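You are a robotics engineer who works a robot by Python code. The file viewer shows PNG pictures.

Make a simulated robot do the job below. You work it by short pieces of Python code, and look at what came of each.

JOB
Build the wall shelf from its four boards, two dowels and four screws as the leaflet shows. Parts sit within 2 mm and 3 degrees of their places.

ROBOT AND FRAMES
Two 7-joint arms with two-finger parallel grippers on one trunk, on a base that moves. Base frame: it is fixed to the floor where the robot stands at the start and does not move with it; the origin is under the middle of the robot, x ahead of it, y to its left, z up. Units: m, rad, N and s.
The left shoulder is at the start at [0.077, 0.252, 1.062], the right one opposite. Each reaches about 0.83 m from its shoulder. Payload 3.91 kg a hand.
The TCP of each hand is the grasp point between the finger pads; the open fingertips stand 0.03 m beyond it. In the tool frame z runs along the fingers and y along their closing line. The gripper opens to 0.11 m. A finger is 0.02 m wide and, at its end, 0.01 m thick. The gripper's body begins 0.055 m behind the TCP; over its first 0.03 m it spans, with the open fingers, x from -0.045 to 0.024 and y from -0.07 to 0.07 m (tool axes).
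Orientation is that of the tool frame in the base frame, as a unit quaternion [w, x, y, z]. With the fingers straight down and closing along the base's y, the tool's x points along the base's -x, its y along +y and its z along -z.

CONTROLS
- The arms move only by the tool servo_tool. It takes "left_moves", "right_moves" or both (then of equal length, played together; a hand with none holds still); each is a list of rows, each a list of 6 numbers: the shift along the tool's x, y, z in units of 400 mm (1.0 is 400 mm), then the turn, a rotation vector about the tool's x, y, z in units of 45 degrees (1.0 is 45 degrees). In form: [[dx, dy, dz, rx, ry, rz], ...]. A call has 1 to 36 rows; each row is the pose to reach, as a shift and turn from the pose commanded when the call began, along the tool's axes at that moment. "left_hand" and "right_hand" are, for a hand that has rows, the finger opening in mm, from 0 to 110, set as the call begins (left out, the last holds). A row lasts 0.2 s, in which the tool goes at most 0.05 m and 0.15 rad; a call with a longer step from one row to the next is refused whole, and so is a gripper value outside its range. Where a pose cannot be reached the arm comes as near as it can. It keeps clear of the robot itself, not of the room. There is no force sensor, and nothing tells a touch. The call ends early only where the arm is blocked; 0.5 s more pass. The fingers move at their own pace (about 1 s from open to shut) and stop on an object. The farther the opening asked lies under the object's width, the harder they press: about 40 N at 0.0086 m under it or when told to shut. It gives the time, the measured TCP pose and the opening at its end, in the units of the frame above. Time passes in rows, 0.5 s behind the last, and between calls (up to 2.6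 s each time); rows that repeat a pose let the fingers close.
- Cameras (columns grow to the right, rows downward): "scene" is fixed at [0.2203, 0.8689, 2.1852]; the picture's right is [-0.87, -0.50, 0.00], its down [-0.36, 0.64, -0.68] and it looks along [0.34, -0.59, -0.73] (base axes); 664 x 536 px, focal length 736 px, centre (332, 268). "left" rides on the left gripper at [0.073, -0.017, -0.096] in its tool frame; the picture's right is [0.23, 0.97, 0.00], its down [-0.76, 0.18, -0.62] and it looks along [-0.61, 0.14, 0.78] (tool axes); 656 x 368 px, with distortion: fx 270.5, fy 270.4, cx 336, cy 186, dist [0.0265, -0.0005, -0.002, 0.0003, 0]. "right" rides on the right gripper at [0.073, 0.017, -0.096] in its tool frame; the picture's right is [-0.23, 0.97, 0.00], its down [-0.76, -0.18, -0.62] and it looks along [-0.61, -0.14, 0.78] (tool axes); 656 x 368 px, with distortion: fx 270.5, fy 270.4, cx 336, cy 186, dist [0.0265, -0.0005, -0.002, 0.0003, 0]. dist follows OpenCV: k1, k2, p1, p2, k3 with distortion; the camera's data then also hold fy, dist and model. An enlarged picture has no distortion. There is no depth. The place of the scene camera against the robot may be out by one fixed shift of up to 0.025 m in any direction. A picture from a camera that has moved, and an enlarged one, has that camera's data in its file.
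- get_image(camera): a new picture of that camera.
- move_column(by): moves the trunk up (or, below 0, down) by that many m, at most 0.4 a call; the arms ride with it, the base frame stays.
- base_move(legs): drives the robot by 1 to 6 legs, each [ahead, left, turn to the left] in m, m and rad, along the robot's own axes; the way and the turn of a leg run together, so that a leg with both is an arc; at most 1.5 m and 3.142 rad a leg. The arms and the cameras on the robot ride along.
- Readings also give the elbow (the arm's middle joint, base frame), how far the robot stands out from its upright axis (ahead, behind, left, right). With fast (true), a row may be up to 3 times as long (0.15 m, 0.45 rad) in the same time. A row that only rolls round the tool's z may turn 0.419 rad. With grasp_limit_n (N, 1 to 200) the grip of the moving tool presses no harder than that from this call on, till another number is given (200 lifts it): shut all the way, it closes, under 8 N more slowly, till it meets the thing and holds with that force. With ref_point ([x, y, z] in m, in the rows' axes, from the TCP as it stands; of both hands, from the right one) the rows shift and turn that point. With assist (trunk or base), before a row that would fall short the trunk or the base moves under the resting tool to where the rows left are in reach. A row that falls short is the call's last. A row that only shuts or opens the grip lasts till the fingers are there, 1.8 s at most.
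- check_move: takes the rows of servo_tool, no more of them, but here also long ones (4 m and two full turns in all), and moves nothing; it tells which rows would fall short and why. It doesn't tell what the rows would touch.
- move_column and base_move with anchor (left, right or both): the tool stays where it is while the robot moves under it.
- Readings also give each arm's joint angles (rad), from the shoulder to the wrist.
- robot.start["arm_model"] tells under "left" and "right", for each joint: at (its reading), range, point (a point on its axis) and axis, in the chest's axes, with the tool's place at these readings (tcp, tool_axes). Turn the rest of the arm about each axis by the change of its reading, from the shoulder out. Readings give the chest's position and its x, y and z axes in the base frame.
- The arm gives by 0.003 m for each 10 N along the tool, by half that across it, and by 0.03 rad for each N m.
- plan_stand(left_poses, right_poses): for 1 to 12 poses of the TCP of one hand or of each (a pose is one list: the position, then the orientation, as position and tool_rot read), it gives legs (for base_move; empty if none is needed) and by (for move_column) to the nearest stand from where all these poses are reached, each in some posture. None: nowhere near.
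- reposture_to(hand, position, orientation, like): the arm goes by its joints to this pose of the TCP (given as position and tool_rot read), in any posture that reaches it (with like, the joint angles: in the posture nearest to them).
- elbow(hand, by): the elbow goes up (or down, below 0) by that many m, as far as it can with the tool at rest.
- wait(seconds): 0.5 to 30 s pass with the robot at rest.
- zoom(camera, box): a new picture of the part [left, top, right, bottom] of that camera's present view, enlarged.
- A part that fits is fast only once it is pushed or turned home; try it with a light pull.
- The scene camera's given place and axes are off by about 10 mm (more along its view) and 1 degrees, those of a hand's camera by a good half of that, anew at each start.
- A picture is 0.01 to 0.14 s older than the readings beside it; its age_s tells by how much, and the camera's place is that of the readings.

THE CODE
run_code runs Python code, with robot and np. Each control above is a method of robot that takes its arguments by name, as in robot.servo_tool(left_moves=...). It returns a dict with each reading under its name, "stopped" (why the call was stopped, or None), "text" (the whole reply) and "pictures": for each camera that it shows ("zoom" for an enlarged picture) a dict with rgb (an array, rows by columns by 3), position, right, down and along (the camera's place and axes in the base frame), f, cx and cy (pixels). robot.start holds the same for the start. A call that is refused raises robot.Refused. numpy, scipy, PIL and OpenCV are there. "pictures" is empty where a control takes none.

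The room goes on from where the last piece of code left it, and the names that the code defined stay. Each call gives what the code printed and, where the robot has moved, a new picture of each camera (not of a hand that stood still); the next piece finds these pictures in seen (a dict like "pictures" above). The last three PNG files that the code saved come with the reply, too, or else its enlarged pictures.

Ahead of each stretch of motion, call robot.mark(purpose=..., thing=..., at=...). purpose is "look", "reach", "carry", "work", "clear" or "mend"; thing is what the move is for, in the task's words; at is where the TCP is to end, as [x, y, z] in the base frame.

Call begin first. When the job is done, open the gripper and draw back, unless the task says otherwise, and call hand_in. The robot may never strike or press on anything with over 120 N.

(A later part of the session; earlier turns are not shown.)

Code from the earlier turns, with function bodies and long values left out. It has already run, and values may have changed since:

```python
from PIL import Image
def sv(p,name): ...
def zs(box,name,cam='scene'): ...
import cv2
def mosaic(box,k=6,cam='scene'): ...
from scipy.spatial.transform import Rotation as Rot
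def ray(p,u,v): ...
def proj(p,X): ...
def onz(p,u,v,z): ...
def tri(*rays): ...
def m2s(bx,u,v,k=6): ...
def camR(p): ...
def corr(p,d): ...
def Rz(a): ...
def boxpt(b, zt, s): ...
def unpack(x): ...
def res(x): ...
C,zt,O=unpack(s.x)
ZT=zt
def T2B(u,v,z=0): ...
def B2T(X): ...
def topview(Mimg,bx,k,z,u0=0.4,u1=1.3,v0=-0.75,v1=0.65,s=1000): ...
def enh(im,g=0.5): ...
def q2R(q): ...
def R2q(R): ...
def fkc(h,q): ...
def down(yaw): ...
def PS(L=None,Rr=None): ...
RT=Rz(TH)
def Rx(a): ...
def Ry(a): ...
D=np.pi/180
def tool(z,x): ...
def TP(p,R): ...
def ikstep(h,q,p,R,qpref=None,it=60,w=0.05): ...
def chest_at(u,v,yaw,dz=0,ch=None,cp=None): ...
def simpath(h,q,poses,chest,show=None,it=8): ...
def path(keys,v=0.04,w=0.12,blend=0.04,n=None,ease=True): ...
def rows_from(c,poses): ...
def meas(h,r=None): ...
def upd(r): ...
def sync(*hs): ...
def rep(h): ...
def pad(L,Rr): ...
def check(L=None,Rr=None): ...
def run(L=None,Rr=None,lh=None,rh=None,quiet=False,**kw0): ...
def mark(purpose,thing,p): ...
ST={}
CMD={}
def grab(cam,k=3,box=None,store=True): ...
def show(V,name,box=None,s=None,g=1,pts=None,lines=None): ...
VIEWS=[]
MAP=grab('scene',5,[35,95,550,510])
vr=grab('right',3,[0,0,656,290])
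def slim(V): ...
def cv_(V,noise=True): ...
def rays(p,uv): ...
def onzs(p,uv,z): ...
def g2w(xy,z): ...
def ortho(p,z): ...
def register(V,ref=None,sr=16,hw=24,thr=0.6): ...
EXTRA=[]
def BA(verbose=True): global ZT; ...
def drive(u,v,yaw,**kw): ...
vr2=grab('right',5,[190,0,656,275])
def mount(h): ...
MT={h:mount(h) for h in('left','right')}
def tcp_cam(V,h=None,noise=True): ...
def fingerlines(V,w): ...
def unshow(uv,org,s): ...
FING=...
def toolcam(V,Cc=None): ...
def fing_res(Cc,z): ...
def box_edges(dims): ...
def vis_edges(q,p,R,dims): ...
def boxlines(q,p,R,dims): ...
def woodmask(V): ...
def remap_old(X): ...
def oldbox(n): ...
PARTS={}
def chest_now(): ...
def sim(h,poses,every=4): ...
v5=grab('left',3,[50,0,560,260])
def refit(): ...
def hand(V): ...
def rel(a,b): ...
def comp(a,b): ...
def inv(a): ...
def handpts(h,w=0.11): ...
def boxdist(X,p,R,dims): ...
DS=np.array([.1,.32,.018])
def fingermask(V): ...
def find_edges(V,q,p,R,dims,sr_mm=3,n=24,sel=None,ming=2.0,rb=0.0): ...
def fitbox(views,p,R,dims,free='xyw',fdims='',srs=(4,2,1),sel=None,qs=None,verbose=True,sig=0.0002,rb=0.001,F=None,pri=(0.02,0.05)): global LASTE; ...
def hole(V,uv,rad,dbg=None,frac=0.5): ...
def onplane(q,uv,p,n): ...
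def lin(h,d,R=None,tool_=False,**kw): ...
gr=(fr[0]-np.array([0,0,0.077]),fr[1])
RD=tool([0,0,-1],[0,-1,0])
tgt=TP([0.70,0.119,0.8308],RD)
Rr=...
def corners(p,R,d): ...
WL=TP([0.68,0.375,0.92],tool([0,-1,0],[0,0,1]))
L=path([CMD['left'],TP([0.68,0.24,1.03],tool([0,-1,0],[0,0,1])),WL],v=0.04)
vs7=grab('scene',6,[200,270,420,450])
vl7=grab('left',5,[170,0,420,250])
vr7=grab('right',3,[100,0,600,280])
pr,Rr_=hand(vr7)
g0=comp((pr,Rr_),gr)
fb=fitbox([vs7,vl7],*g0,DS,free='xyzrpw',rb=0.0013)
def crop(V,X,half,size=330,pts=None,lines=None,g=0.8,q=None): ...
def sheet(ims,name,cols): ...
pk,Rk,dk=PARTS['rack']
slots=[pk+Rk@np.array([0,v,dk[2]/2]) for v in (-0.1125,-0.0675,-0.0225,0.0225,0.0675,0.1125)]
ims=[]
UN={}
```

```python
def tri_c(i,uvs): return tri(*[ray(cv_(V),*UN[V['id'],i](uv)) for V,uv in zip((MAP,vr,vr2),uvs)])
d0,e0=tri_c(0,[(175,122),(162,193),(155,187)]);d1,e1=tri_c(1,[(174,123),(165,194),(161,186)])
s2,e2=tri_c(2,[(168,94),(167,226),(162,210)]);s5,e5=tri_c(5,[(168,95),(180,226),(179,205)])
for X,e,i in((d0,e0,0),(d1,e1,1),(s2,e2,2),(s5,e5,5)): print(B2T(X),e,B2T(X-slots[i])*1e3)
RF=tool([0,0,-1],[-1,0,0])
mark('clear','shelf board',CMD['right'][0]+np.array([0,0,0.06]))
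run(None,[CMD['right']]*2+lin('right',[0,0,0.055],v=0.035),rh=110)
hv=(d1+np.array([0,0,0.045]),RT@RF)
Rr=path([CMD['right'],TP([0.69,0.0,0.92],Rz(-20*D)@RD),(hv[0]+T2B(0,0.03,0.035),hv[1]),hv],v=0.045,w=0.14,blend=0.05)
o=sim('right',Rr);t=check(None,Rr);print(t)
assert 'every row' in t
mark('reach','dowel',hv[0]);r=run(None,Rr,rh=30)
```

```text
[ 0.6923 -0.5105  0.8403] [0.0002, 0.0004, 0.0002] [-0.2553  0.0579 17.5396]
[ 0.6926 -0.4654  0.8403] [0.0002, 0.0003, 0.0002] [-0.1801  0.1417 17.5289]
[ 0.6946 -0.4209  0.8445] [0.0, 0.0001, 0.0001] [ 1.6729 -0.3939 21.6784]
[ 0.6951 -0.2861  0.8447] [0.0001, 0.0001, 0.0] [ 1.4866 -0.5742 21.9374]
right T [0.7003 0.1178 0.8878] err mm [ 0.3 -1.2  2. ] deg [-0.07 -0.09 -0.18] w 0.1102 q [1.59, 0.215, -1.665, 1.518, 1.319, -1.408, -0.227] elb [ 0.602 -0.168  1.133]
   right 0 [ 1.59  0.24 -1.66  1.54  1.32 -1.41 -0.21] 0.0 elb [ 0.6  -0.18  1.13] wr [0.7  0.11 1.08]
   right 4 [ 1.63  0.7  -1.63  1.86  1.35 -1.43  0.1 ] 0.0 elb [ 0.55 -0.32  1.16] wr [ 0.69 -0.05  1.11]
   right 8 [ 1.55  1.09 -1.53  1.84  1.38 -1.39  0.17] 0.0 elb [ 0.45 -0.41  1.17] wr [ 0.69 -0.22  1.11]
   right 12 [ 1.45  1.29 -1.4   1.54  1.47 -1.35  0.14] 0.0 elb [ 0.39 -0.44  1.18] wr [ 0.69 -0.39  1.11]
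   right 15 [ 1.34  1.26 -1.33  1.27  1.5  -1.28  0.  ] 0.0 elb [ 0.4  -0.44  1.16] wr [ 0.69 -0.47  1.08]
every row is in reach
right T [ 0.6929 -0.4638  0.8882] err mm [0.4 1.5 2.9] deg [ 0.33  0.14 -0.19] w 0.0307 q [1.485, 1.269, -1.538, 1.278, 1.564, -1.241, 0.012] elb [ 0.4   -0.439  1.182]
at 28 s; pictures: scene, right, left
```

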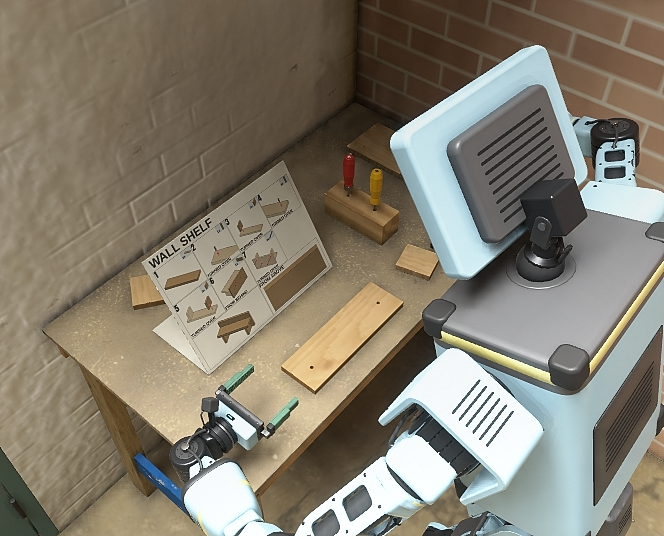

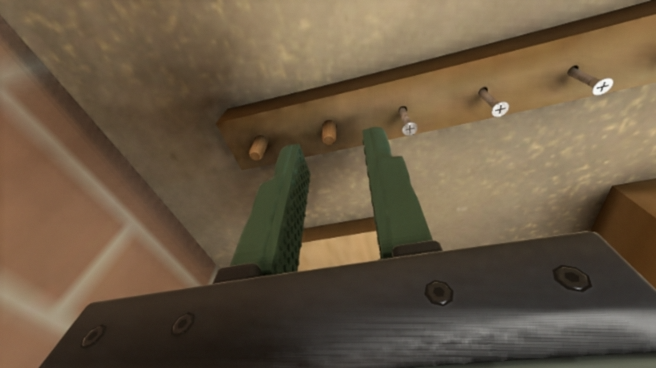

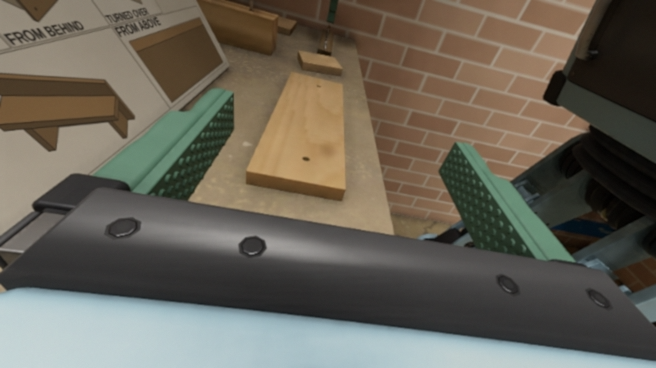

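```python
vs8=grab('scene',6,[215,270,420,450]);vr8=grab('right',4,[100,0,656,260]);vl8=grab('left',5,[170,0,420,250])
register(vr8,sr=16,thr=0.5);register(vl8,sr=16,thr=0.5);register(vl8,vs8,sr=16,thr=0.5);register(vl7,vs8,sr=16,thr=0.5);register(v5,vs8,sr=16,thr=0.45);register(vr7,vs8,sr=16,thr=0.45)
EXTRA[:]=[];BA();print(fing_res(C,ZT))
hand(vl8);pr,Rr_=hand(vr8)
show(vr8,'a.png',lines=boxlines(cv_(vr8),*PARTS['rack'])+fingerlines(vr8,ST['right_width']),pts=proj(cv_(vr8),np.array([d0,d1,s2,s5])),g=0.7)
```

```text
view 13 right ref 0 matches 67 inl 62 rms mm 0.126 mean shift mm [-2.0613 -0.6205]
view 14 left ref 0 matches 210 inl 159 rms mm 0.156 mean shift mm [-3.7181 -0.4001]
view 14 left ref 12 matches 79 inl 48 rms mm 0.079 mean shift mm [-1.3867 -0.3631]
view 10 left ref 12 matches 40 inl 20 rms mm 0.054 mean shift mm [-0.1102 -0.01  ]
view 5 few inliers
view 11 few inliers
scene [  3.23  11.03  14.9  -15.4   -5.48  -0.46] +- [0.91 0.59 3.01 0.18 0.6  0.62]
left [-1.65  6.78  3.05  0.29 -6.25 -2.78] +- [1.5  0.34 1.56 0.65 0.69 0.85]
right [ 5.13 -2.06  0.92  8.94 -7.94  3.46] +- [1.1  0.67 1.84 0.8  0.9  0.95]
ZT 0.80226 +- 0.00114 rms 0.6
  v 1 left tcp noise mm [-0.61  0.98  0.3 ] mrad [-0.5 -0.2  0.6]
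  v 2 right tcp noise mm [-0.15  0.24 -0.35] mrad [-0.4  0.5 -0.3]
  v 3 left tcp noise mm [-0.09 -0.09  0.26] mrad [0.8 1.1 1.4]
  v 4 right tcp noise mm [ 0.54 -0.99 -0.05] mrad [-0.3  0.4  0. ]
  v 10 left tcp noise mm [ 0.25 -0.3  -0.28] mrad [ 0.3 -1.   0.2]
  v 13 right tcp noise mm [-0.53  0.65  0.57] mrad [ 0.4 -0.6 -0. ]
  v 14 left tcp noise mm [ 0.31 -0.25 -0.25] mrad [ 0.5 -1.   0.2]
[-2.0995  1.0915 -1.3939  0.2791 -8.4628  2.2481 -8.1779  0.4537 -1.7176  0.0957 -1.7763 -0.1163 -6.2058 -0.9006 -5.5135 -0.9599]
tcp fit [0.6793 0.3741 0.922 ] fit-cmd mm [-0.67 -0.93  2.02] cam-cmd [-0.97 -0.68  2.27] read-cmd [-0.1  -1.15  2.3 ] rot fit-cmd deg [ 0.12  0.04 -0.11]
tcp fit [ 0.6919 -0.4637  0.8864] fit-cmd mm [-0.64  1.67  1.06] cam-cmd [-0.12  1.01  0.5 ] read-cmd [0.36 1.53 2.87] rot fit-cmd deg [ 0.34  0.1  -0.09]
a.png origin (0, 0) scale 0.6295
at 28 s; pictures: a.png
```

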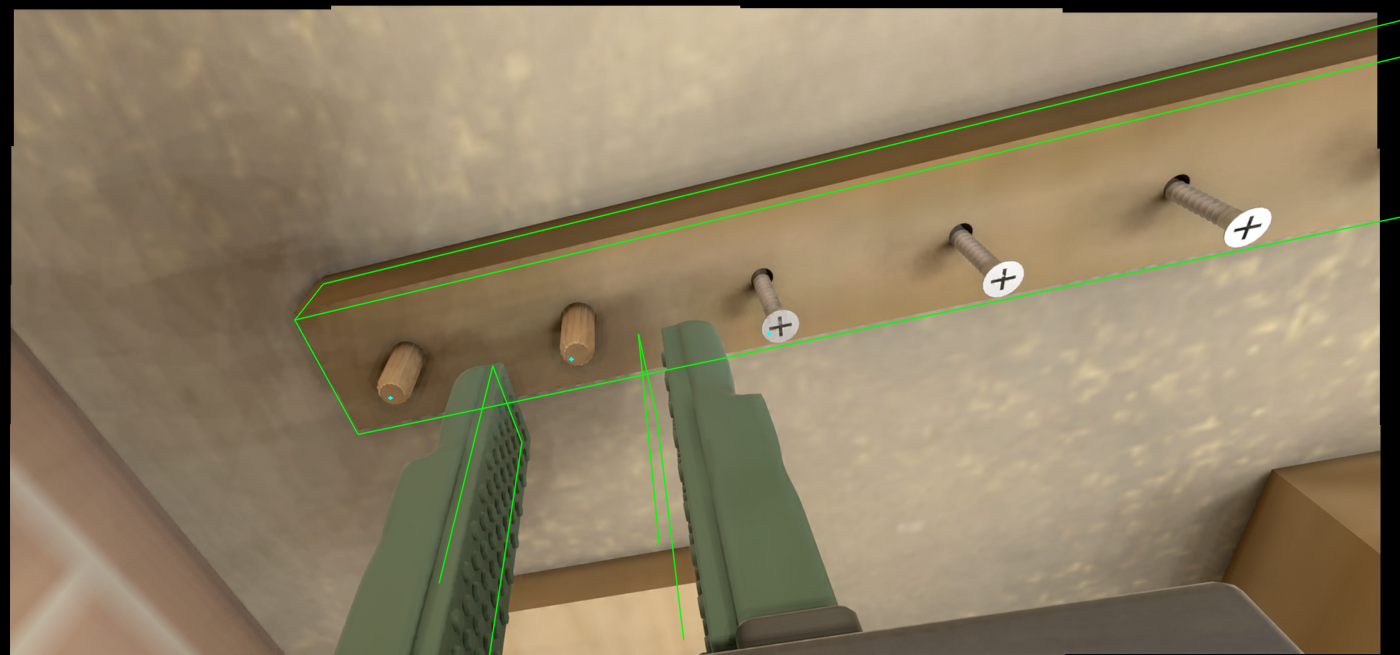

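```python
def renom(V):
    if V['cam']=='scene' or 'raw' in V: return
    V['raw']=slim(V);h=V['cam'];pc,Rc=tcp_cam(V,noise=False);p,R=V['tcp']
    p=p+0.15*(pc-p);R=Rot.from_rotvec(0.45*Rot.from_matrix(Rc@R.T).as_rotvec()).as_matrix()@R
    V['position']=p+R@MT[h][0];V['right'],V['down'],V['along']=(R@MT[h][1]).T;V['dn']=None
for V in VIEWS: renom(V)
_grab=grab
def grab(*a,**k):
    V=_grab(*a,**k);renom(V)
    if V['cam']!='scene': V['cmd']=CMD[V['cam']]
    return V
SIGP,SIGR=0.00045,0.0013
EXTRA[:]=[lambda Cc,z:fing_res(Cc,z)*0.5];BA()
ims=[];FU=[]
for V in (vr7,vr8,v5):
    w=V['width']/2
    for s in(-1,1):
        X=np.array([0,s*w,0.026]);im,un=crop(V,X,0.016,size=460,q=toolcam(V),g=0.55,pts=[np.array([x,s*w,.03]) for x in(-.01,.01)]);ims.append(im);FU.append(un)
sheet([ims[i] for i in(0,2,4,1,3,5)],'a.png',3)
```

```text
scene [  2.62   9.09  18.83 -15.48  -4.87   0.3 ] +- [0.8  0.46 1.74 0.18 0.53 0.53]
left [-4.1   5.98  6.22  0.21 -6.82 -1.65] +- [0.58 0.32 0.71 0.68 0.72 0.85]
right [ 1.77 -1.61  5.12  8.94 -7.93  3.57] +- [0.58 0.5  0.79 0.89 0.9  0.94]
ZT 0.80026 +- 0.0005 rms 0.59
  v 1 left tcp noise mm [-0.66  0.36  0.21] mrad [-0.9 -0.  -0.3]
  v 2 right tcp noise mm [ 0.88 -0.05 -0.58] mrad [-0.7  1.3  0.1]
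  v 3 left tcp noise mm [0.09 0.04 0.43] mrad [0.5 0.1 0.7]
  v 4 right tcp noise mm [ 0.3  -0.3   0.58] mrad [ 0.3 -0.4 -0.4]
  v 10 left tcp noise mm [ 0.19 -0.37 -0.35] mrad [-0.3 -0.6 -1.4]
  v 13 right tcp noise mm [-1.14  0.62 -0.38] mrad [ 0.2 -0.6 -0.1]
  v 14 left tcp noise mm [ 0.19 -0.21 -0.32] mrad [0.4 0.  1.1]
at 28 s; pictures: a.png
```

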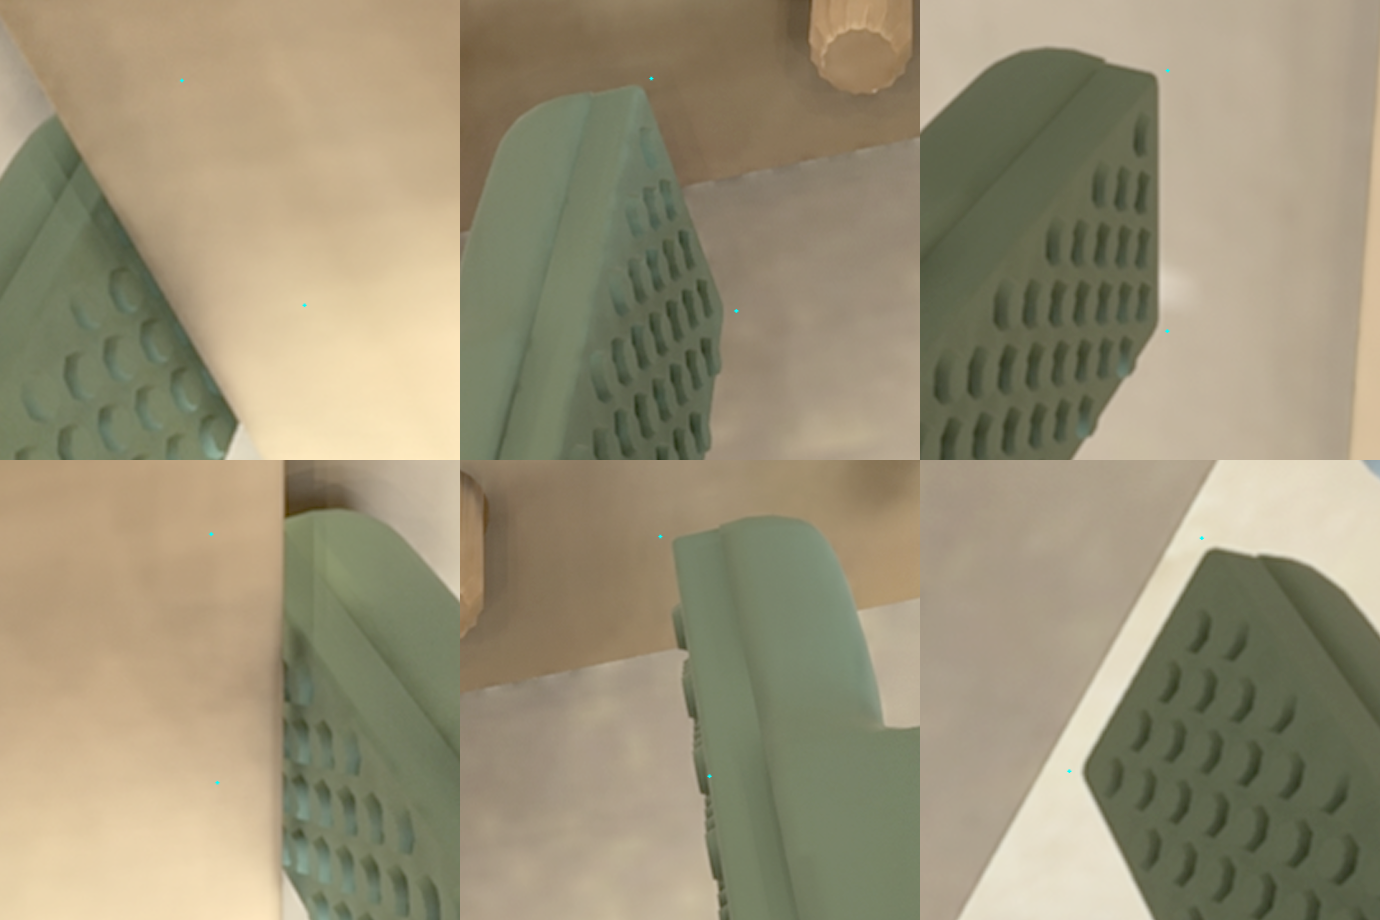

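```python
FOBS=[('right',V,np.sign(X[0]),np.sign(X[1]),uv,1.5) for V,X,uv in FING['right']]+[('left',V,np.sign(X[0]),np.sign(X[1]),uv,1.5) for V,X,uv in FING['left']]
FOBS+=[('right',vr8,1,-1,FU[2]((181,84)),1),('right',vr8,-1,-1,FU[2]((264,312)),1),('right',vr8,1,1,FU[3]((213,80)),1),
('left',v5,1,-1,FU[4]((238,74)),1),('left',v5,-1,-1,FU[4]((239,326)),1),('left',v5,1,1,FU[5]((291,86)),1),('left',v5,-1,1,FU[5]((163,312)),1)]
FE=0.0008
def fing_res(Cc,z):
    r=[]
    for h,V,sx,sy,uv,sg in FOBS: r+=list((proj(toolcam(V,Cc),np.array([sx*.0098,sy*(min(V['width'],.11)/2+FE),.0298]))[0]-uv)/V['f']*0.14/0.0004/sg)
    return np.array(r)
EXTRA[:]=[fing_res]
for FE in (0.0005,0.0011,0.0008):
    BA(FE==0.0008);print(FE,np.round(fing_res(C,ZT),1),(fing_res(C,ZT)**2).sum())
def refit_all():
    PARTS['back']=fitbox([MAP,vr,vr2],*PARTS['back'],free='xyzw',fdims='012',rb=0)
    PARTS['br1']=fitbox([MAP,vr,vr2],*PARTS['br1'],free='xyzw',fdims='012',rb=0.001)
    PARTS['rack']=fitbox([MAP,vr,vr2,vr8],*PARTS['rack'],free='xyzw',fdims='012',rb=0)
refit_all()
PARTS['shelf']=fitbox([vs8,vl8],T2B(0.6997,0.0963,ZT+.009),RT,DS,free='xyzw',fdims='012',rb=0.0013)
uvd=unshow((576.5,353),(0,0),0.6295)
d1,e1=tri(*[ray(cv_(V),*UN[V['id'],1](uv)) for V,uv in zip((MAP,vr,vr2),[(174,123),(165,194),(161,186)])],ray(cv_(vr8),*uvd));print('dowel',B2T(d1),e1)
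pr,Rr_=hand(vr8);print('dowel in tool',Rr_.T@(d1-pr))
ps,Rs,ds=PARTS['shelf'];HO=[]
for s in(-1,1):
    X=ps+Rs@np.array([-.005,s*.1185,ds[2]/2]);rr=[]
    for V,rad in((vs8,11),(vl8,9 if s<0 else 16)):
        c,ax=hole(V,proj(cv_(V),X)[0],rad,frac=0.6);rr.append(ray(cv_(V),*c));Y=onz(cv_(V),*c,X[2]);print(V['cam'],Rs.T@(Y-ps),max(ax)*((X-V['position'])@V['along'])/V['f'])
    Y,e=tri(*rr);print('tri',B2T(Y),Rs.T@(Y-ps),e);HO.append(Y)
```

```text
0.0005 [-0.3  0.2  0.8  0.1 -0.3 -0.2 -0.8 -1.   0.2 -0.3 -0.   0.4 -0.2 -0.5 -0.2  0.   0.4  0.1  0.7  0.2 -0.8 -0.2  0.4 -0.4  0.3  0.5  0.2 -0.4 -0.4  0.1] 5.420953791185471
0.0011 [-0.4  0.3  0.6  0.   0.2 -0.2 -0.3 -1.2 -0.4 -0.2 -0.6  0.3 -0.1 -0.3 -0.1  0.  -0.5  0.5 -0.3  0.2  0.7 -0.3 -0.5 -0.3 -0.5  0.3  0.3 -0.1 -0.1  0.1] 4.902032111100277
scene [  2.63   9.02  18.91 -15.5   -4.86   0.36] +- [0.71 0.41 0.92 0.18 0.45 0.4 ]
left [-4.25  5.93  6.22  0.19 -6.81 -1.64] +- [0.2  0.19 0.31 0.68 0.72 0.76]
right [ 1.73 -1.71  5.17  8.9  -7.95  3.54] +- [0.22 0.22 0.42 0.88 0.86 0.86]
ZT 0.80023 +- 0.0003 rms 0.59
  v 1 left tcp noise mm [-0.63  0.43  0.2 ] mrad [-0.9 -0.1 -0.4]
  v 2 right tcp noise mm [ 0.92 -0.05 -0.56] mrad [-0.7  1.3  0. ]
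  v 3 left tcp noise mm [0.14 0.09 0.42] mrad [0.5 0.1 0.6]
  v 4 right tcp noise mm [ 0.35 -0.32  0.62] mrad [ 0.3 -0.4 -0.5]
  v 10 left tcp noise mm [ 0.11 -0.41 -0.38] mrad [-0.3 -0.6 -1.5]
  v 13 right tcp noise mm [-1.09  0.59 -0.33] mrad [ 0.2 -0.6 -0.2]
  v 14 left tcp noise mm [ 0.11 -0.25 -0.35] mrad [0.4 0.  1.1]
0.0008 [-0.4  0.2  0.7  0.  -0.1 -0.2 -0.6 -1.1 -0.1 -0.2 -0.3  0.3 -0.1 -0.4 -0.1  0.  -0.   0.3  0.2  0.2 -0.  -0.3 -0.  -0.3 -0.1  0.4  0.2 -0.3 -0.2  0.1] 3.3595209106895396
fit [ 0.9582 -0.4999  0.8092] rv deg [ 0.    0.   -0.46] dims [319.93 145.14  17.81] n [155, 83, 133] med mm 0.036 moved [-0.38 -1.94  0.26 -1.32  0.36  0.16  0.01] sd [0.04 0.03 0.05 0.2  0.05 0.04 0.05]
fit [ 0.7009 -0.1966  0.8094] rv deg [ 0.    0.   14.06] dims [90.26 80.03 17.28] n [128, 53, 157] med mm 0.064 moved [-0.26 -1.27  0.28 -1.36  0.1   0.08  0.02] sd [0.03 0.03 0.09 0.61 0.05 0.05 0.14]
fit [ 0.6925 -0.3995  0.8117] rv deg [ 0.    0.   -0.37] dims [ 35.98 269.88  22.67] n [158, 127, 130, 90] med mm 0.036 moved [-0.54 -1.46  0.26 -1.56  0.05  0.26  0.04] sd [0.02 0.02 0.04 0.18 0.03 0.04 0.06]
fit [0.7    0.0955 0.8088] rv deg [ 0.    0.   -0.29] dims [ 99.95 320.13  17.48] n [159, 130] med mm 0.064 moved [ 0.28 -0.75 -0.42 -5.14 -0.05  0.13 -0.52] sd [0.03 0.05 0.06 0.23 0.05 0.06 0.07]
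dowel [ 0.692  -0.4669  0.8407] [0.0002, 0.0004, 0.0002, 0.0001]
tcp fit [ 0.6918 -0.4633  0.8875] fit-cmd mm [-0.8   2.05  2.19] cam-cmd [0.29 1.45 2.51] read-cmd [0.36 1.53 2.87] rot fit-cmd deg [ 0.34  0.11 -0.16]
dowel in tool [-0.0003 -0.0039  0.0468]
scene [-0.005  -0.1187  0.0087] 0.008645798748396346
left [-0.0052 -0.1191  0.0087] 0.008319592829141671
tri [ 0.6942 -0.023   0.8177] [-0.0051 -0.1186  0.0089] [0.0, 0.0]
scene [-0.005   0.1192  0.0087] 0.008487283142222909
left [-0.005   0.1192  0.0087] 0.008606910527791787
tri [0.6956 0.2147 0.8175] [-0.005   0.1192  0.0087] [0.0, 0.0]
at 28 s; pictures: none, as the robot has not moved
```

```python
CMD['right']=(pr,Rr_)
g=(d1+np.array([0,0,0.018]),RT@RF)
mark('reach','dowel',g[0])
run(None,path([CMD['right'],(g[0]+np.array([0,0,0.018]),g[1]),g],v=0.015,blend=0.005))
run(None,[CMD['right']],rh=0)
vr9=grab('right',6,[270,80,400,220]);show(vr9,'a.png',s=1,g=0.7)
```

```text
right T [ 0.692  -0.4686  0.858 ] err mm [ 0.1 -1.7 -0.7] deg [-0.09 -0.24 -0.19] w 0.0307 q [1.464, 1.234, -1.599, 1.215, 1.585, -1.157, -0.014] elb [ 0.41  -0.433  1.169]
right T [ 0.6918 -0.4676  0.8592] err mm [-0.2 -0.7  0.5] deg [ 0.03 -0.34 -0.19] w 0.0062 q [1.464, 1.234, -1.597, 1.215, 1.588, -1.157, -0.016] elb [ 0.411 -0.434  1.168]
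a.png origin (0, 0) scale 1
at 30 s; pictures: scene, right, left, a.png
```

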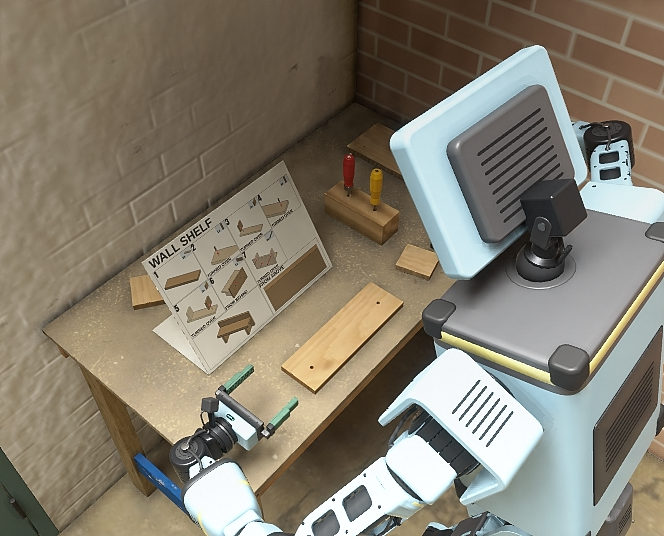

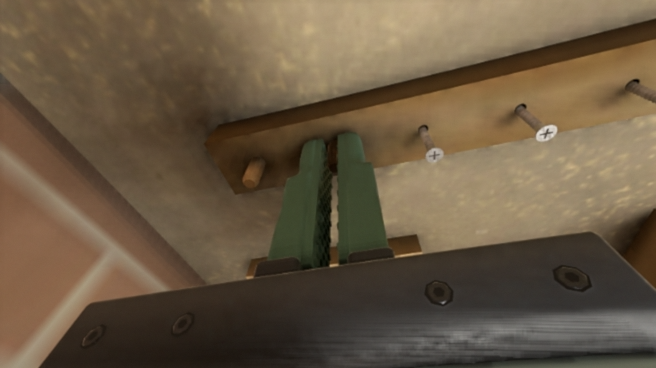

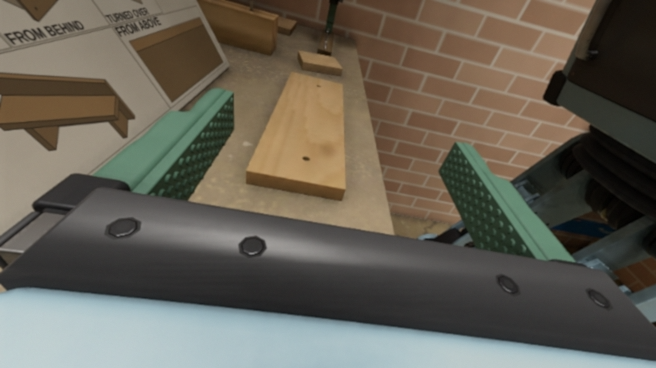

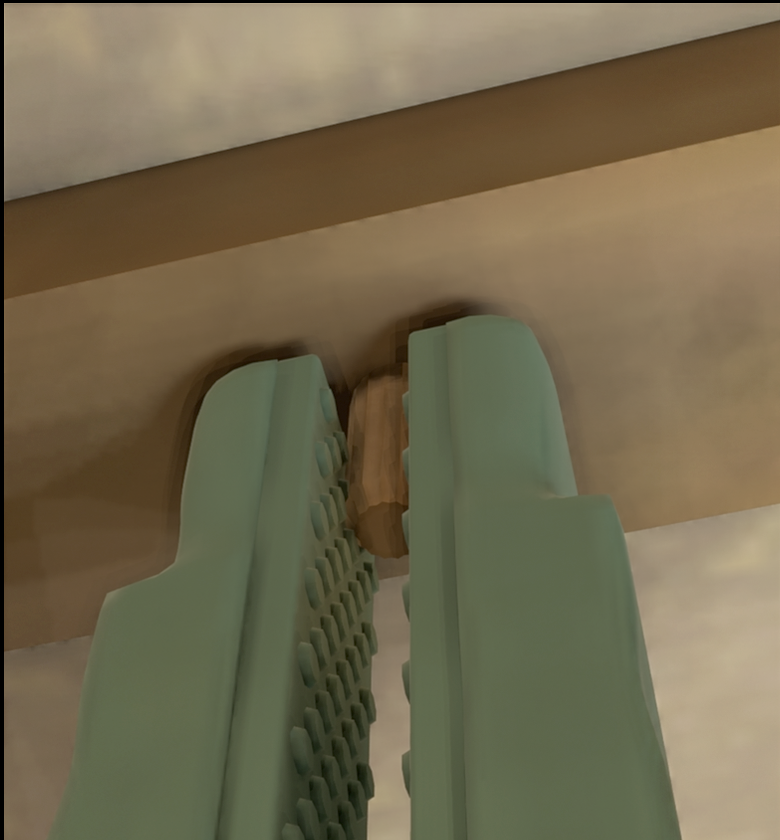

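```python
hv=(HO[0]+np.array([0,0,0.06]),RT@RF);p0=CMD['right'][0]
Rr=path([CMD['right'],(p0+np.array([0,0,0.025]),hv[1])],v=0.018,ease=False)
Rr+=path([Rr[-1],(p0+T2B(0,0.01,0.06),hv[1]),(hv[0]+T2B(0,-0.03,0.04),hv[1]),hv],v=0.044,blend=0.04)
print(len(Rr),[round(float(p[0][2]),3) for p in Rr])
mark('carry','dowel',hv[0]);r=run(None,Rr)
vr10=grab('right',6,[240,40,420,200]);vl10=grab('left',6,[265,20,375,110]);vs10=grab('scene',6,[330,240,430,330])
show(vr10,'a.png',s=1,g=0.7);show(vl10,'b.png',s=1.5,g=0.7);show(vs10,'c.png',s=1.3,g=0.7)
```

```text
16 [0.871, 0.884, 0.893, 0.915, 0.919, 0.918, 0.918, 0.918, 0.918, 0.918, 0.918, 0.918, 0.918, 0.908, 0.886, 0.878]
right T [ 0.6933 -0.026   0.8739] err mm [-0.9 -3.  -3.8] deg [-0.32 -0.26  0.28] w 0.0062 q [1.527, 0.607, -1.623, 1.766, 1.255, -1.398, 1.192] elb [ 0.557 -0.293  1.125]
a.png origin (0, 0) scale 1
b.png origin (0, 0) scale 1.5
c.png origin (0, 0) scale 1.3
at 33 s; pictures: scene, right, left, a.png, b.png, c.png
```

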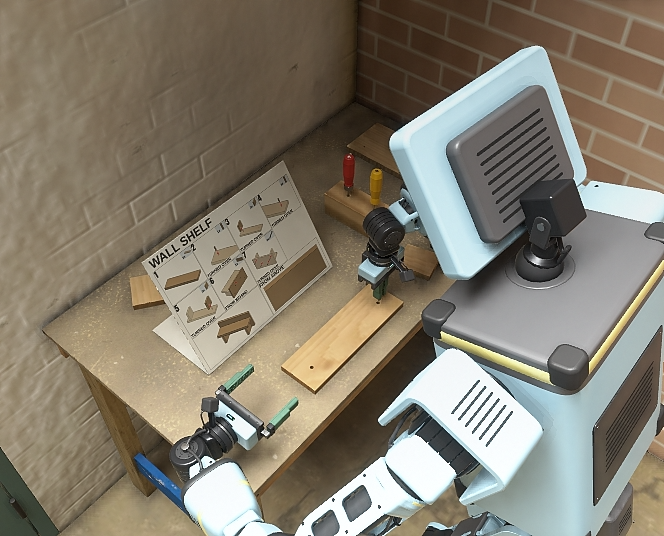

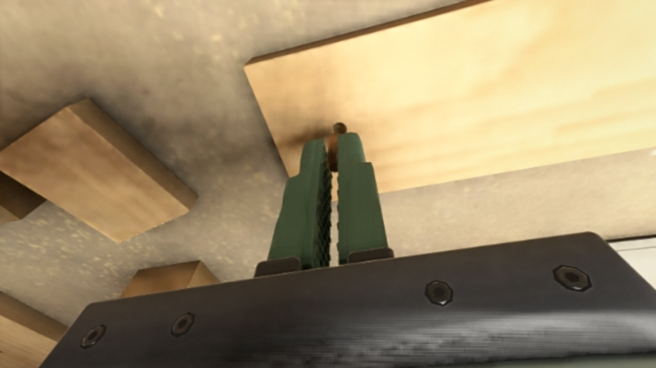

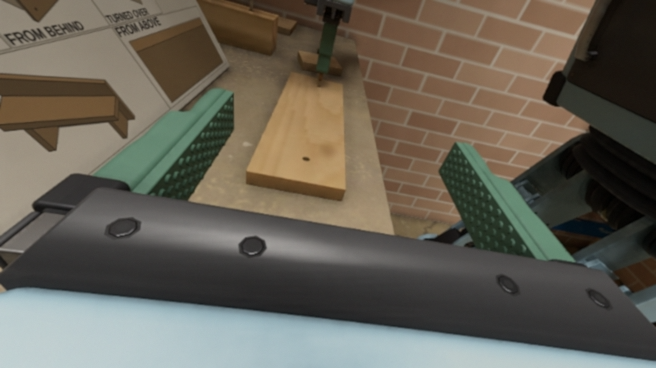

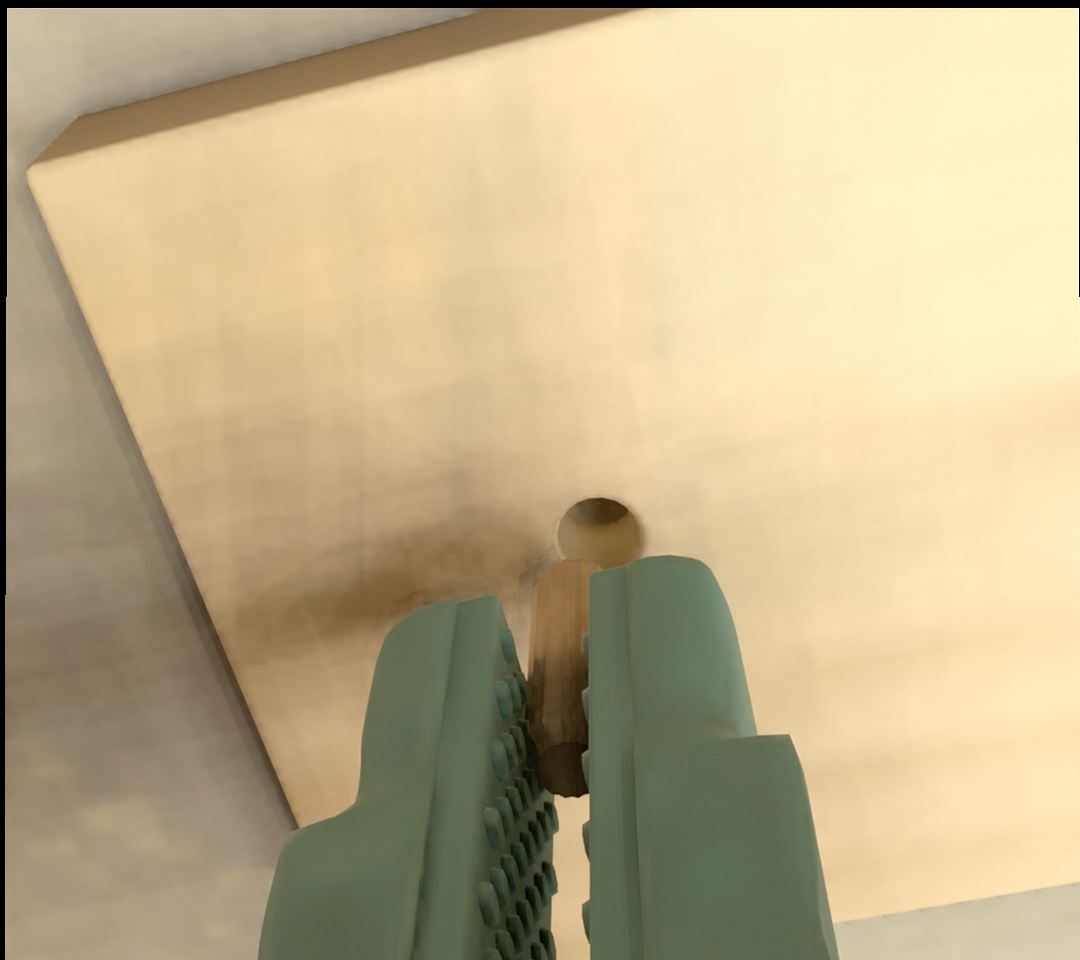

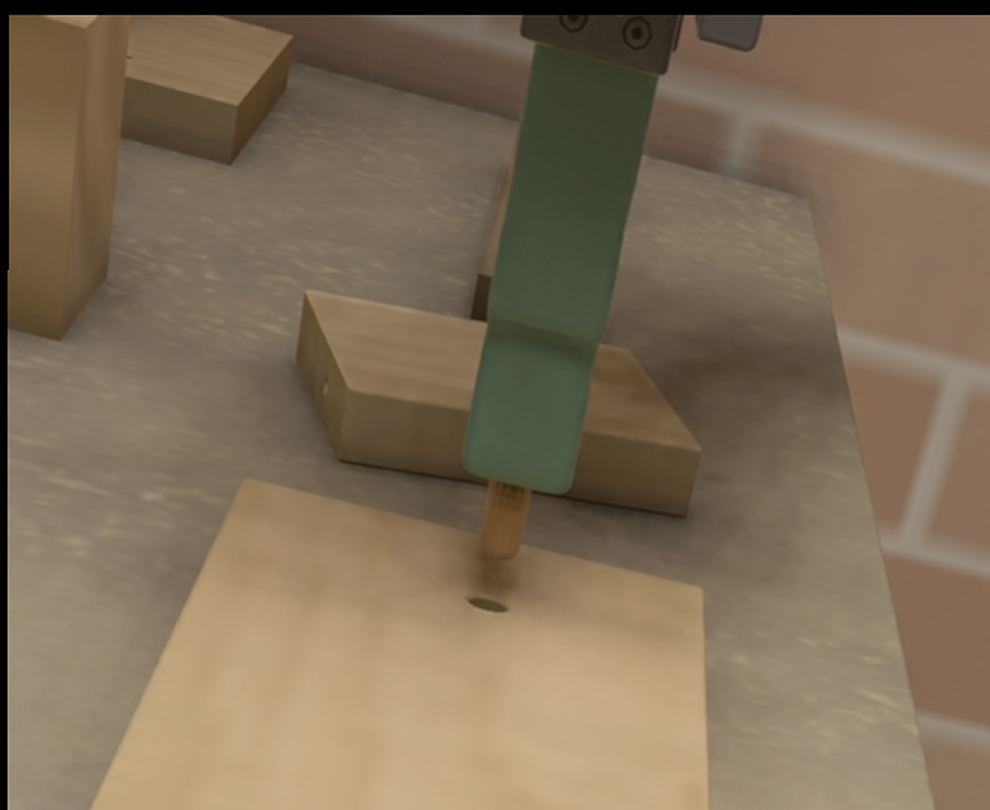

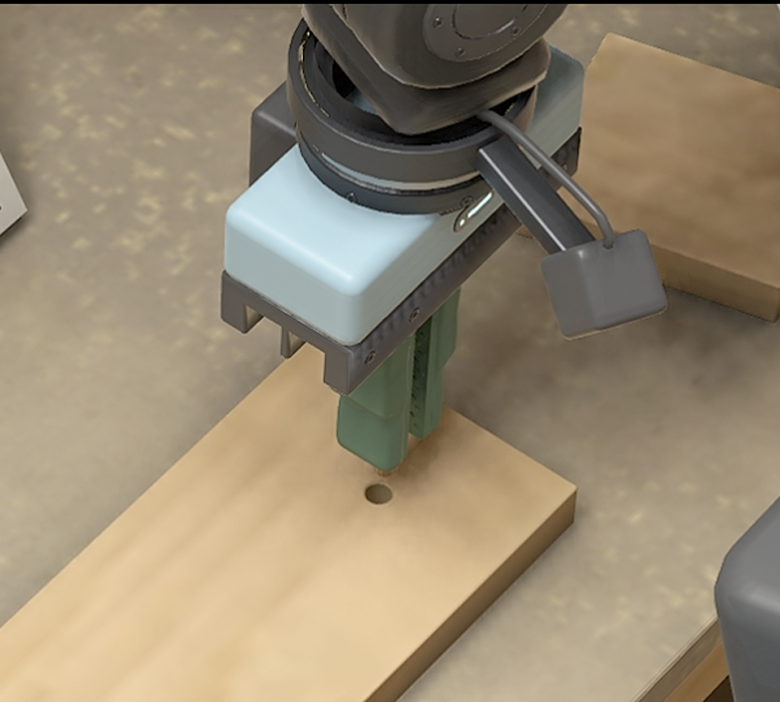

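```python
# keep the commanded pose in one consistent frame, estimated from many readings
old4=(T2B(0.6926,-0.4654,0.8853),RT@RF);G1=comp((pr,Rr_),inv(old4))
CMD['right']=comp(inv(G1),CMD['right']);CMD['right']=(CMD['right'][0]+T2B(0,-0.0008,0.0015),Rot.from_rotvec(RT@np.array([-0.02,-0.06,0])*D).as_matrix()@CMD['right'][1])
CMD['left']=(CMD['left'][0]+T2B(0.0002,-0.001,0.0017),Rot.from_rotvec(RT@np.array([0.15,0.12,0])*D).as_matrix()@CMD['left'][1])
rep('right');rep('left')
for V in(vl10,): V['position'],V['right'],V['down'],V['along'],V['dn']=[vl8[k] for k in('position','right','down','along','dn')]
def rim(pts):
    el=cv2.fitEllipse(np.array(pts,np.float32));return np.array(el[0])
hr=np.array([598,535.5]);hl=unshow((488,604.5),(0,0),1.5);tl=unshow((499,556),(0,0),1.5);ul=unshow((511,488),(0,0),1.5)
pr,Rr_=hand(vr10)
Hr=onz(cv_(vr10),*hr,HO[0][2]);print('hole by right',B2T(Hr),'by left',B2T(onz(cv_(vl10),*hl,HO[0][2])),'scene',B2T(onz(cv_(vs10),*unshow((378,494),(0,0),1.3),HO[0][2])),'stored',B2T(HO[0]))
for uv in(tl,ul): X=onplane(cv_(vl10),uv,pr,Rr_[:,1]);print('dowel by left',B2T(X),Rr_.T@(X-pr))
def cyl(q,a,b,r,n=24):
    z=(b-a)/np.linalg.norm(b-a);x=np.cross(z,[.3,.5,.8]);x/=np.linalg.norm(x);y=np.cross(z,x);L=[]
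    for c in(a,b):
        P=[c+r*(np.cos(t)*x+np.sin(t)*y) for t in np.linspace(0,2*np.pi,n+1)];L+=list(zip(P[:-1],P[1:]))
    s=np.cross(z,a-q['position']);s/=np.linalg.norm(s);L+=[(a+s*r,b+s*r),(a-s*r,b-s*r)];return L
q=toolcam(vr10);a,b=np.array([0,0,0.0185]),np.array([0,0,0.0485])
im,_=crop(vr10,np.array([0,0,0.035]),0.02,size=800,q=q,lines=cyl(q,a,b,0.003)[:48]+cyl(q,a+[0,0,.0012],b-[0,0,.0012],0.004),g=0.6);sheet([im],'a.png',1)
```

```text
right T [ 0.6933 -0.026   0.8739] err mm [-0.5 -0.1 -0.5] deg [ 0.03 -0.09  0.13] w 0.0062 q [1.527, 0.607, -1.623, 1.766, 1.255, -1.398, 1.192] elb [ 0.557 -0.293  1.125]
left T [0.68   0.3739 0.9224] err mm [-0.2 -0.1  0.7] deg [-0.1  -0.06 -0.01] w 0.1098 q [0.653, 0.833, -0.616, 1.368, -0.602, 1.34, -1.805] elb [0.385 0.609 1.013]
tcp fit [ 0.6936 -0.026   0.8736] fit-cmd mm [-0.32 -0.04 -0.8 ] cam-cmd [-0.32 -0.04 -0.8 ] read-cmd [-0.54 -0.08 -0.53] rot fit-cmd deg [ 0.01 -0.03  0.16]
hole by right [ 0.6932 -0.0237  0.8177] by left [ 0.694  -0.0227  0.8177] scene [ 0.694  -0.0228  0.8177] stored [ 0.6942 -0.023   0.8177]
dowel by left [ 0.6937 -0.0262  0.8264] [0.     0.     0.0472]
dowel by left [ 0.6939 -0.0262  0.8397] [-0.0002 -0.      0.0339]
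at 33 s; pictures: a.png
```

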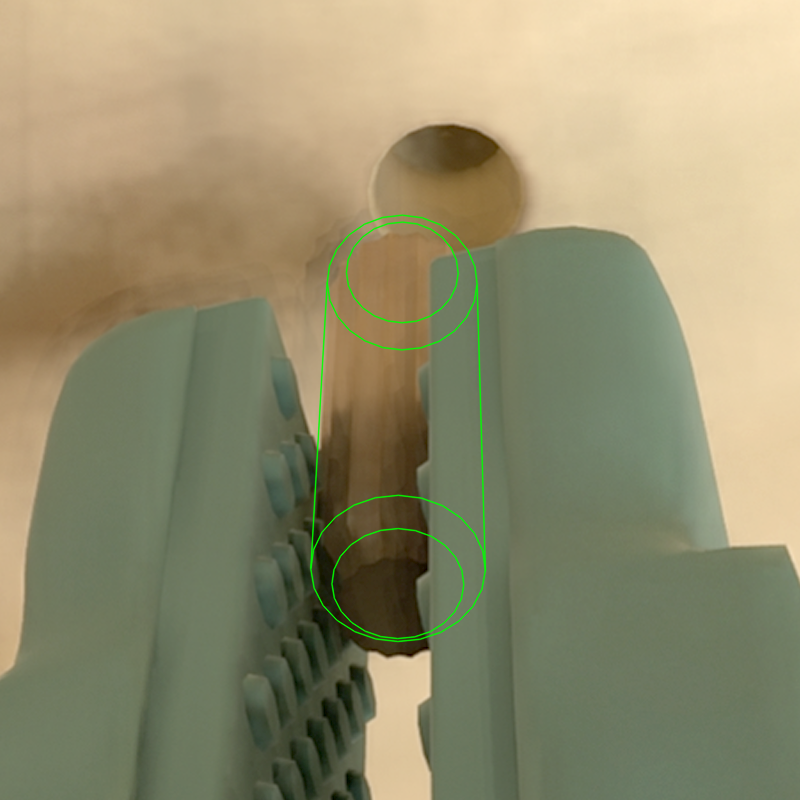

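```python
c0=CMD['right'];a=(c0[0]+T2B(0.0001,0.0026,-0.005),c0[1]);b=(c0[0]+T2B(0.0001,0.0026,-0.0145),c0[1])
mark('work','dowel',b[0])
r=run(None,[a]+path([a,b],v=0.004,ease=False))
def look(cam,X,half,k=6,store=False):
    P=robot.get_image(camera=cam)['pictures'][cam];q=corr(P,C[cam]);c=proj(q,X)[0];z=(X-q['position'])@q['along'];r=half*P['f']/z*1.1+4
    return grab(cam,k,[c[0]-r,c[1]-r,c[0]+r,c[1]+r],store=store)
X=HO[0]+np.array([0,0,0.008])
sheet([crop(look(c,X,0.025),X,0.025,size=450)[0] for c in('right','left','scene')],'a.png',3)
```

```text
right T [ 0.6936 -0.0231  0.8617] err mm [-0.3  0.2  1.8] deg [-0.06 -0.33  0.24] w 0.0062 q [1.506, 0.593, -1.63, 1.744, 1.23, -1.379, 1.192] elb [ 0.558 -0.293  1.122]
at 35 s; pictures: scene, right, a.png
```

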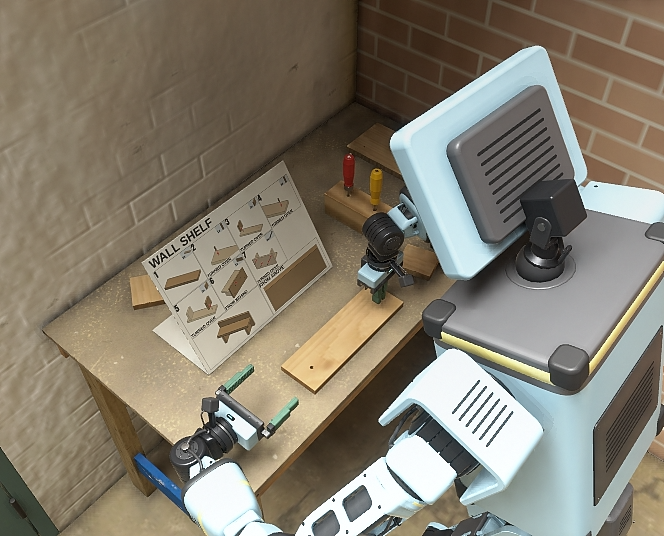

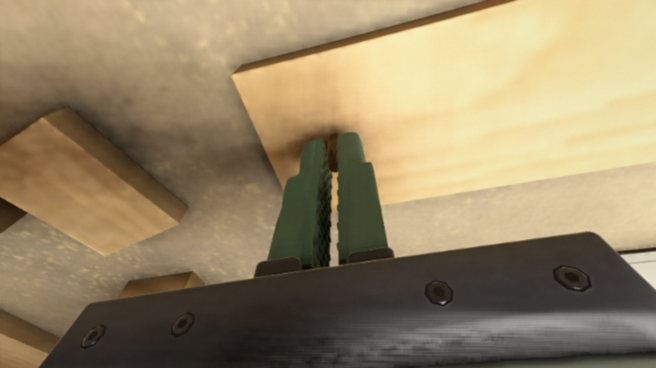

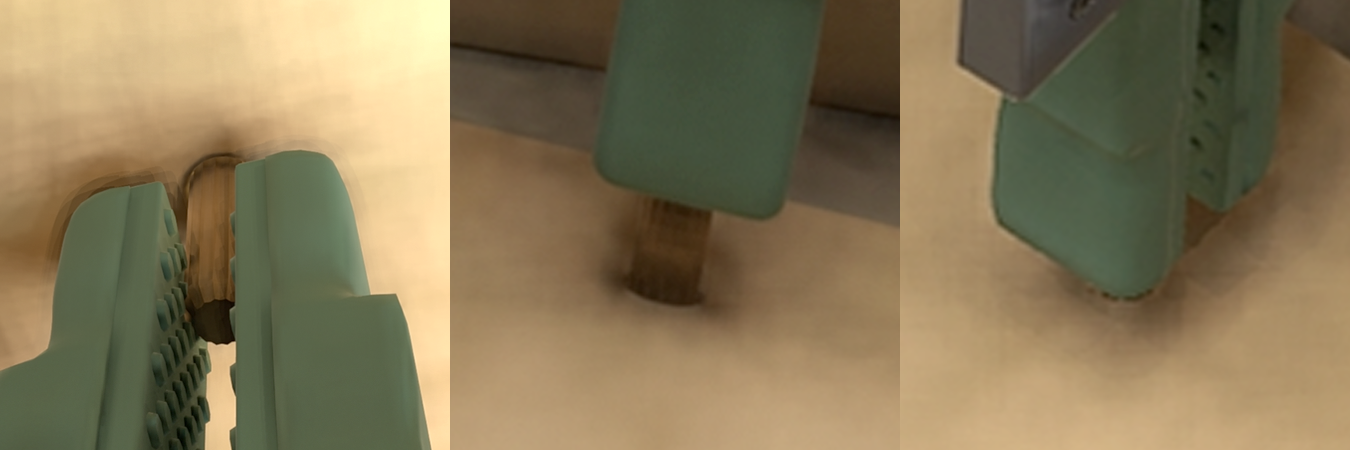

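```python
Rr=lin('right',[0,0,-0.017],v=0.005,ease=False)
mark('work','dowel',Rr[-1][0]+np.array([0,0,0.009]));r=run(None,Rr)
def tri_look(X,half=0.025,cs=('right','left','scene'),name='a.png',size=450):
    Vs=[look(c,X,half) for c in cs];sheet([crop(V,X,half,size=size)[0] for V in Vs],name,len(cs));return Vs
Vs=tri_look(X)
print('tip depth',HO[0][2]-(ST['right_position'][2]-0.0475))
```

```text
right T [ 0.6949 -0.0221  0.8509] err mm [0.9 1.2 8. ] deg [ 0.03 -0.09  0.13] w 0.0063 q [1.501, 0.586, -1.653, 1.721, 1.229, -1.351, 1.183] elb [ 0.556 -0.289  1.119]
tip depth 0.014327138135157846
at 36 s; pictures: scene, right, left, a.png
```

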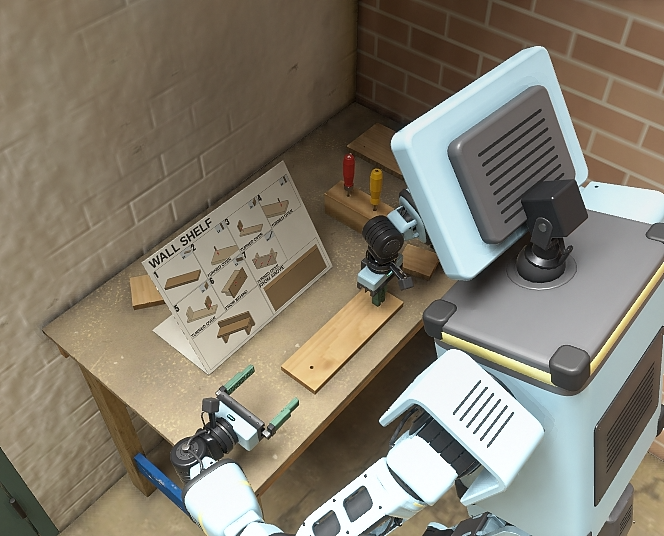

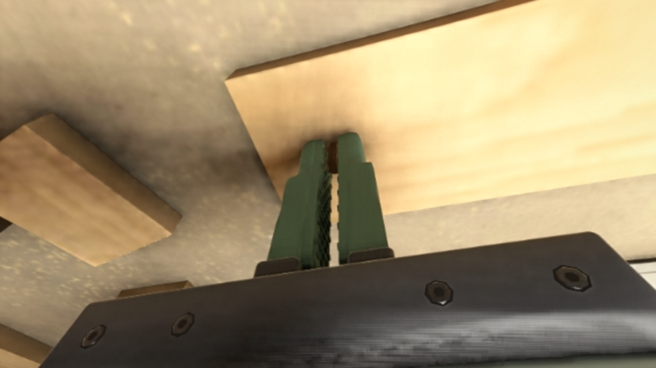

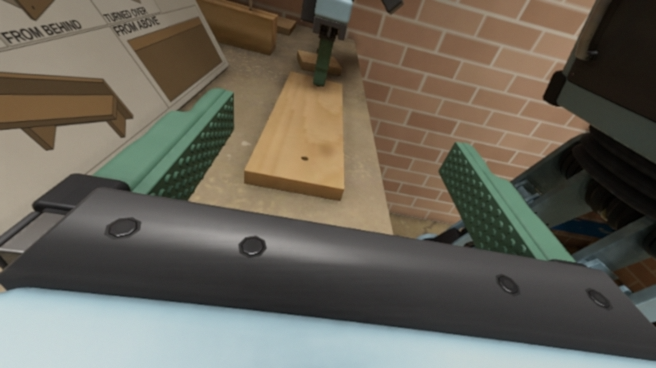

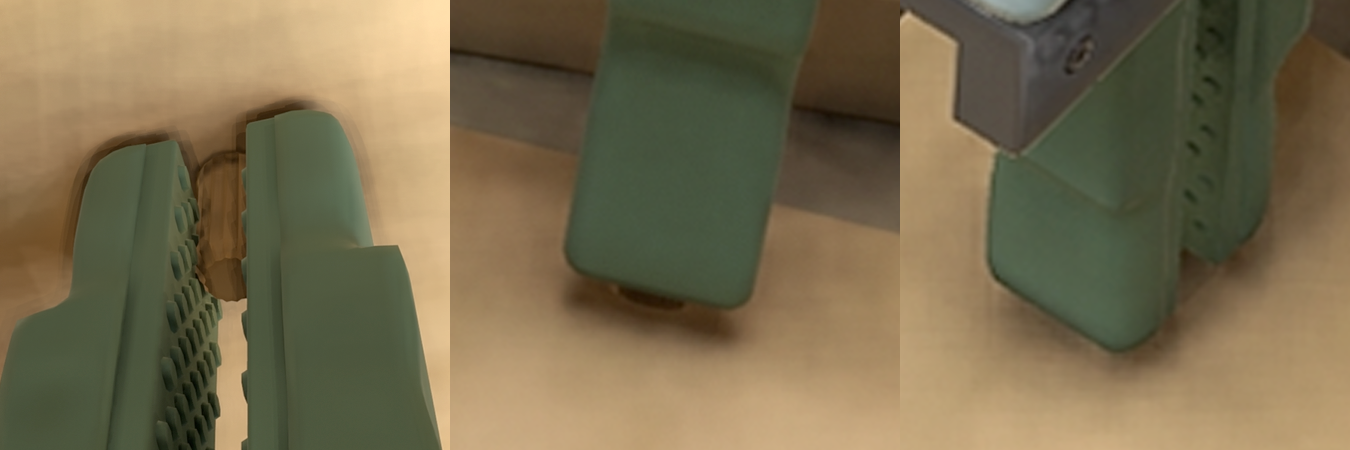

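```python
a,b=np.array([-.0004,-.0002,0.0177]),np.array([-.0004,-.0002,0.0477]);ims=[]
for V in(vr10,Vs[0]):
    q=toolcam(V);ims.append(crop(V,np.array([0,0,0.025]),0.014,size=650,q=q,lines=cyl(q,a,b,0.003)[:24],g=0.55,pts=[np.array([-.0034,0,z]) for z in np.arange(0.012,0.0181,0.002)])[0])
sheet(ims,'a.png',2)
```

```text
at 36 s; pictures: a.png
```

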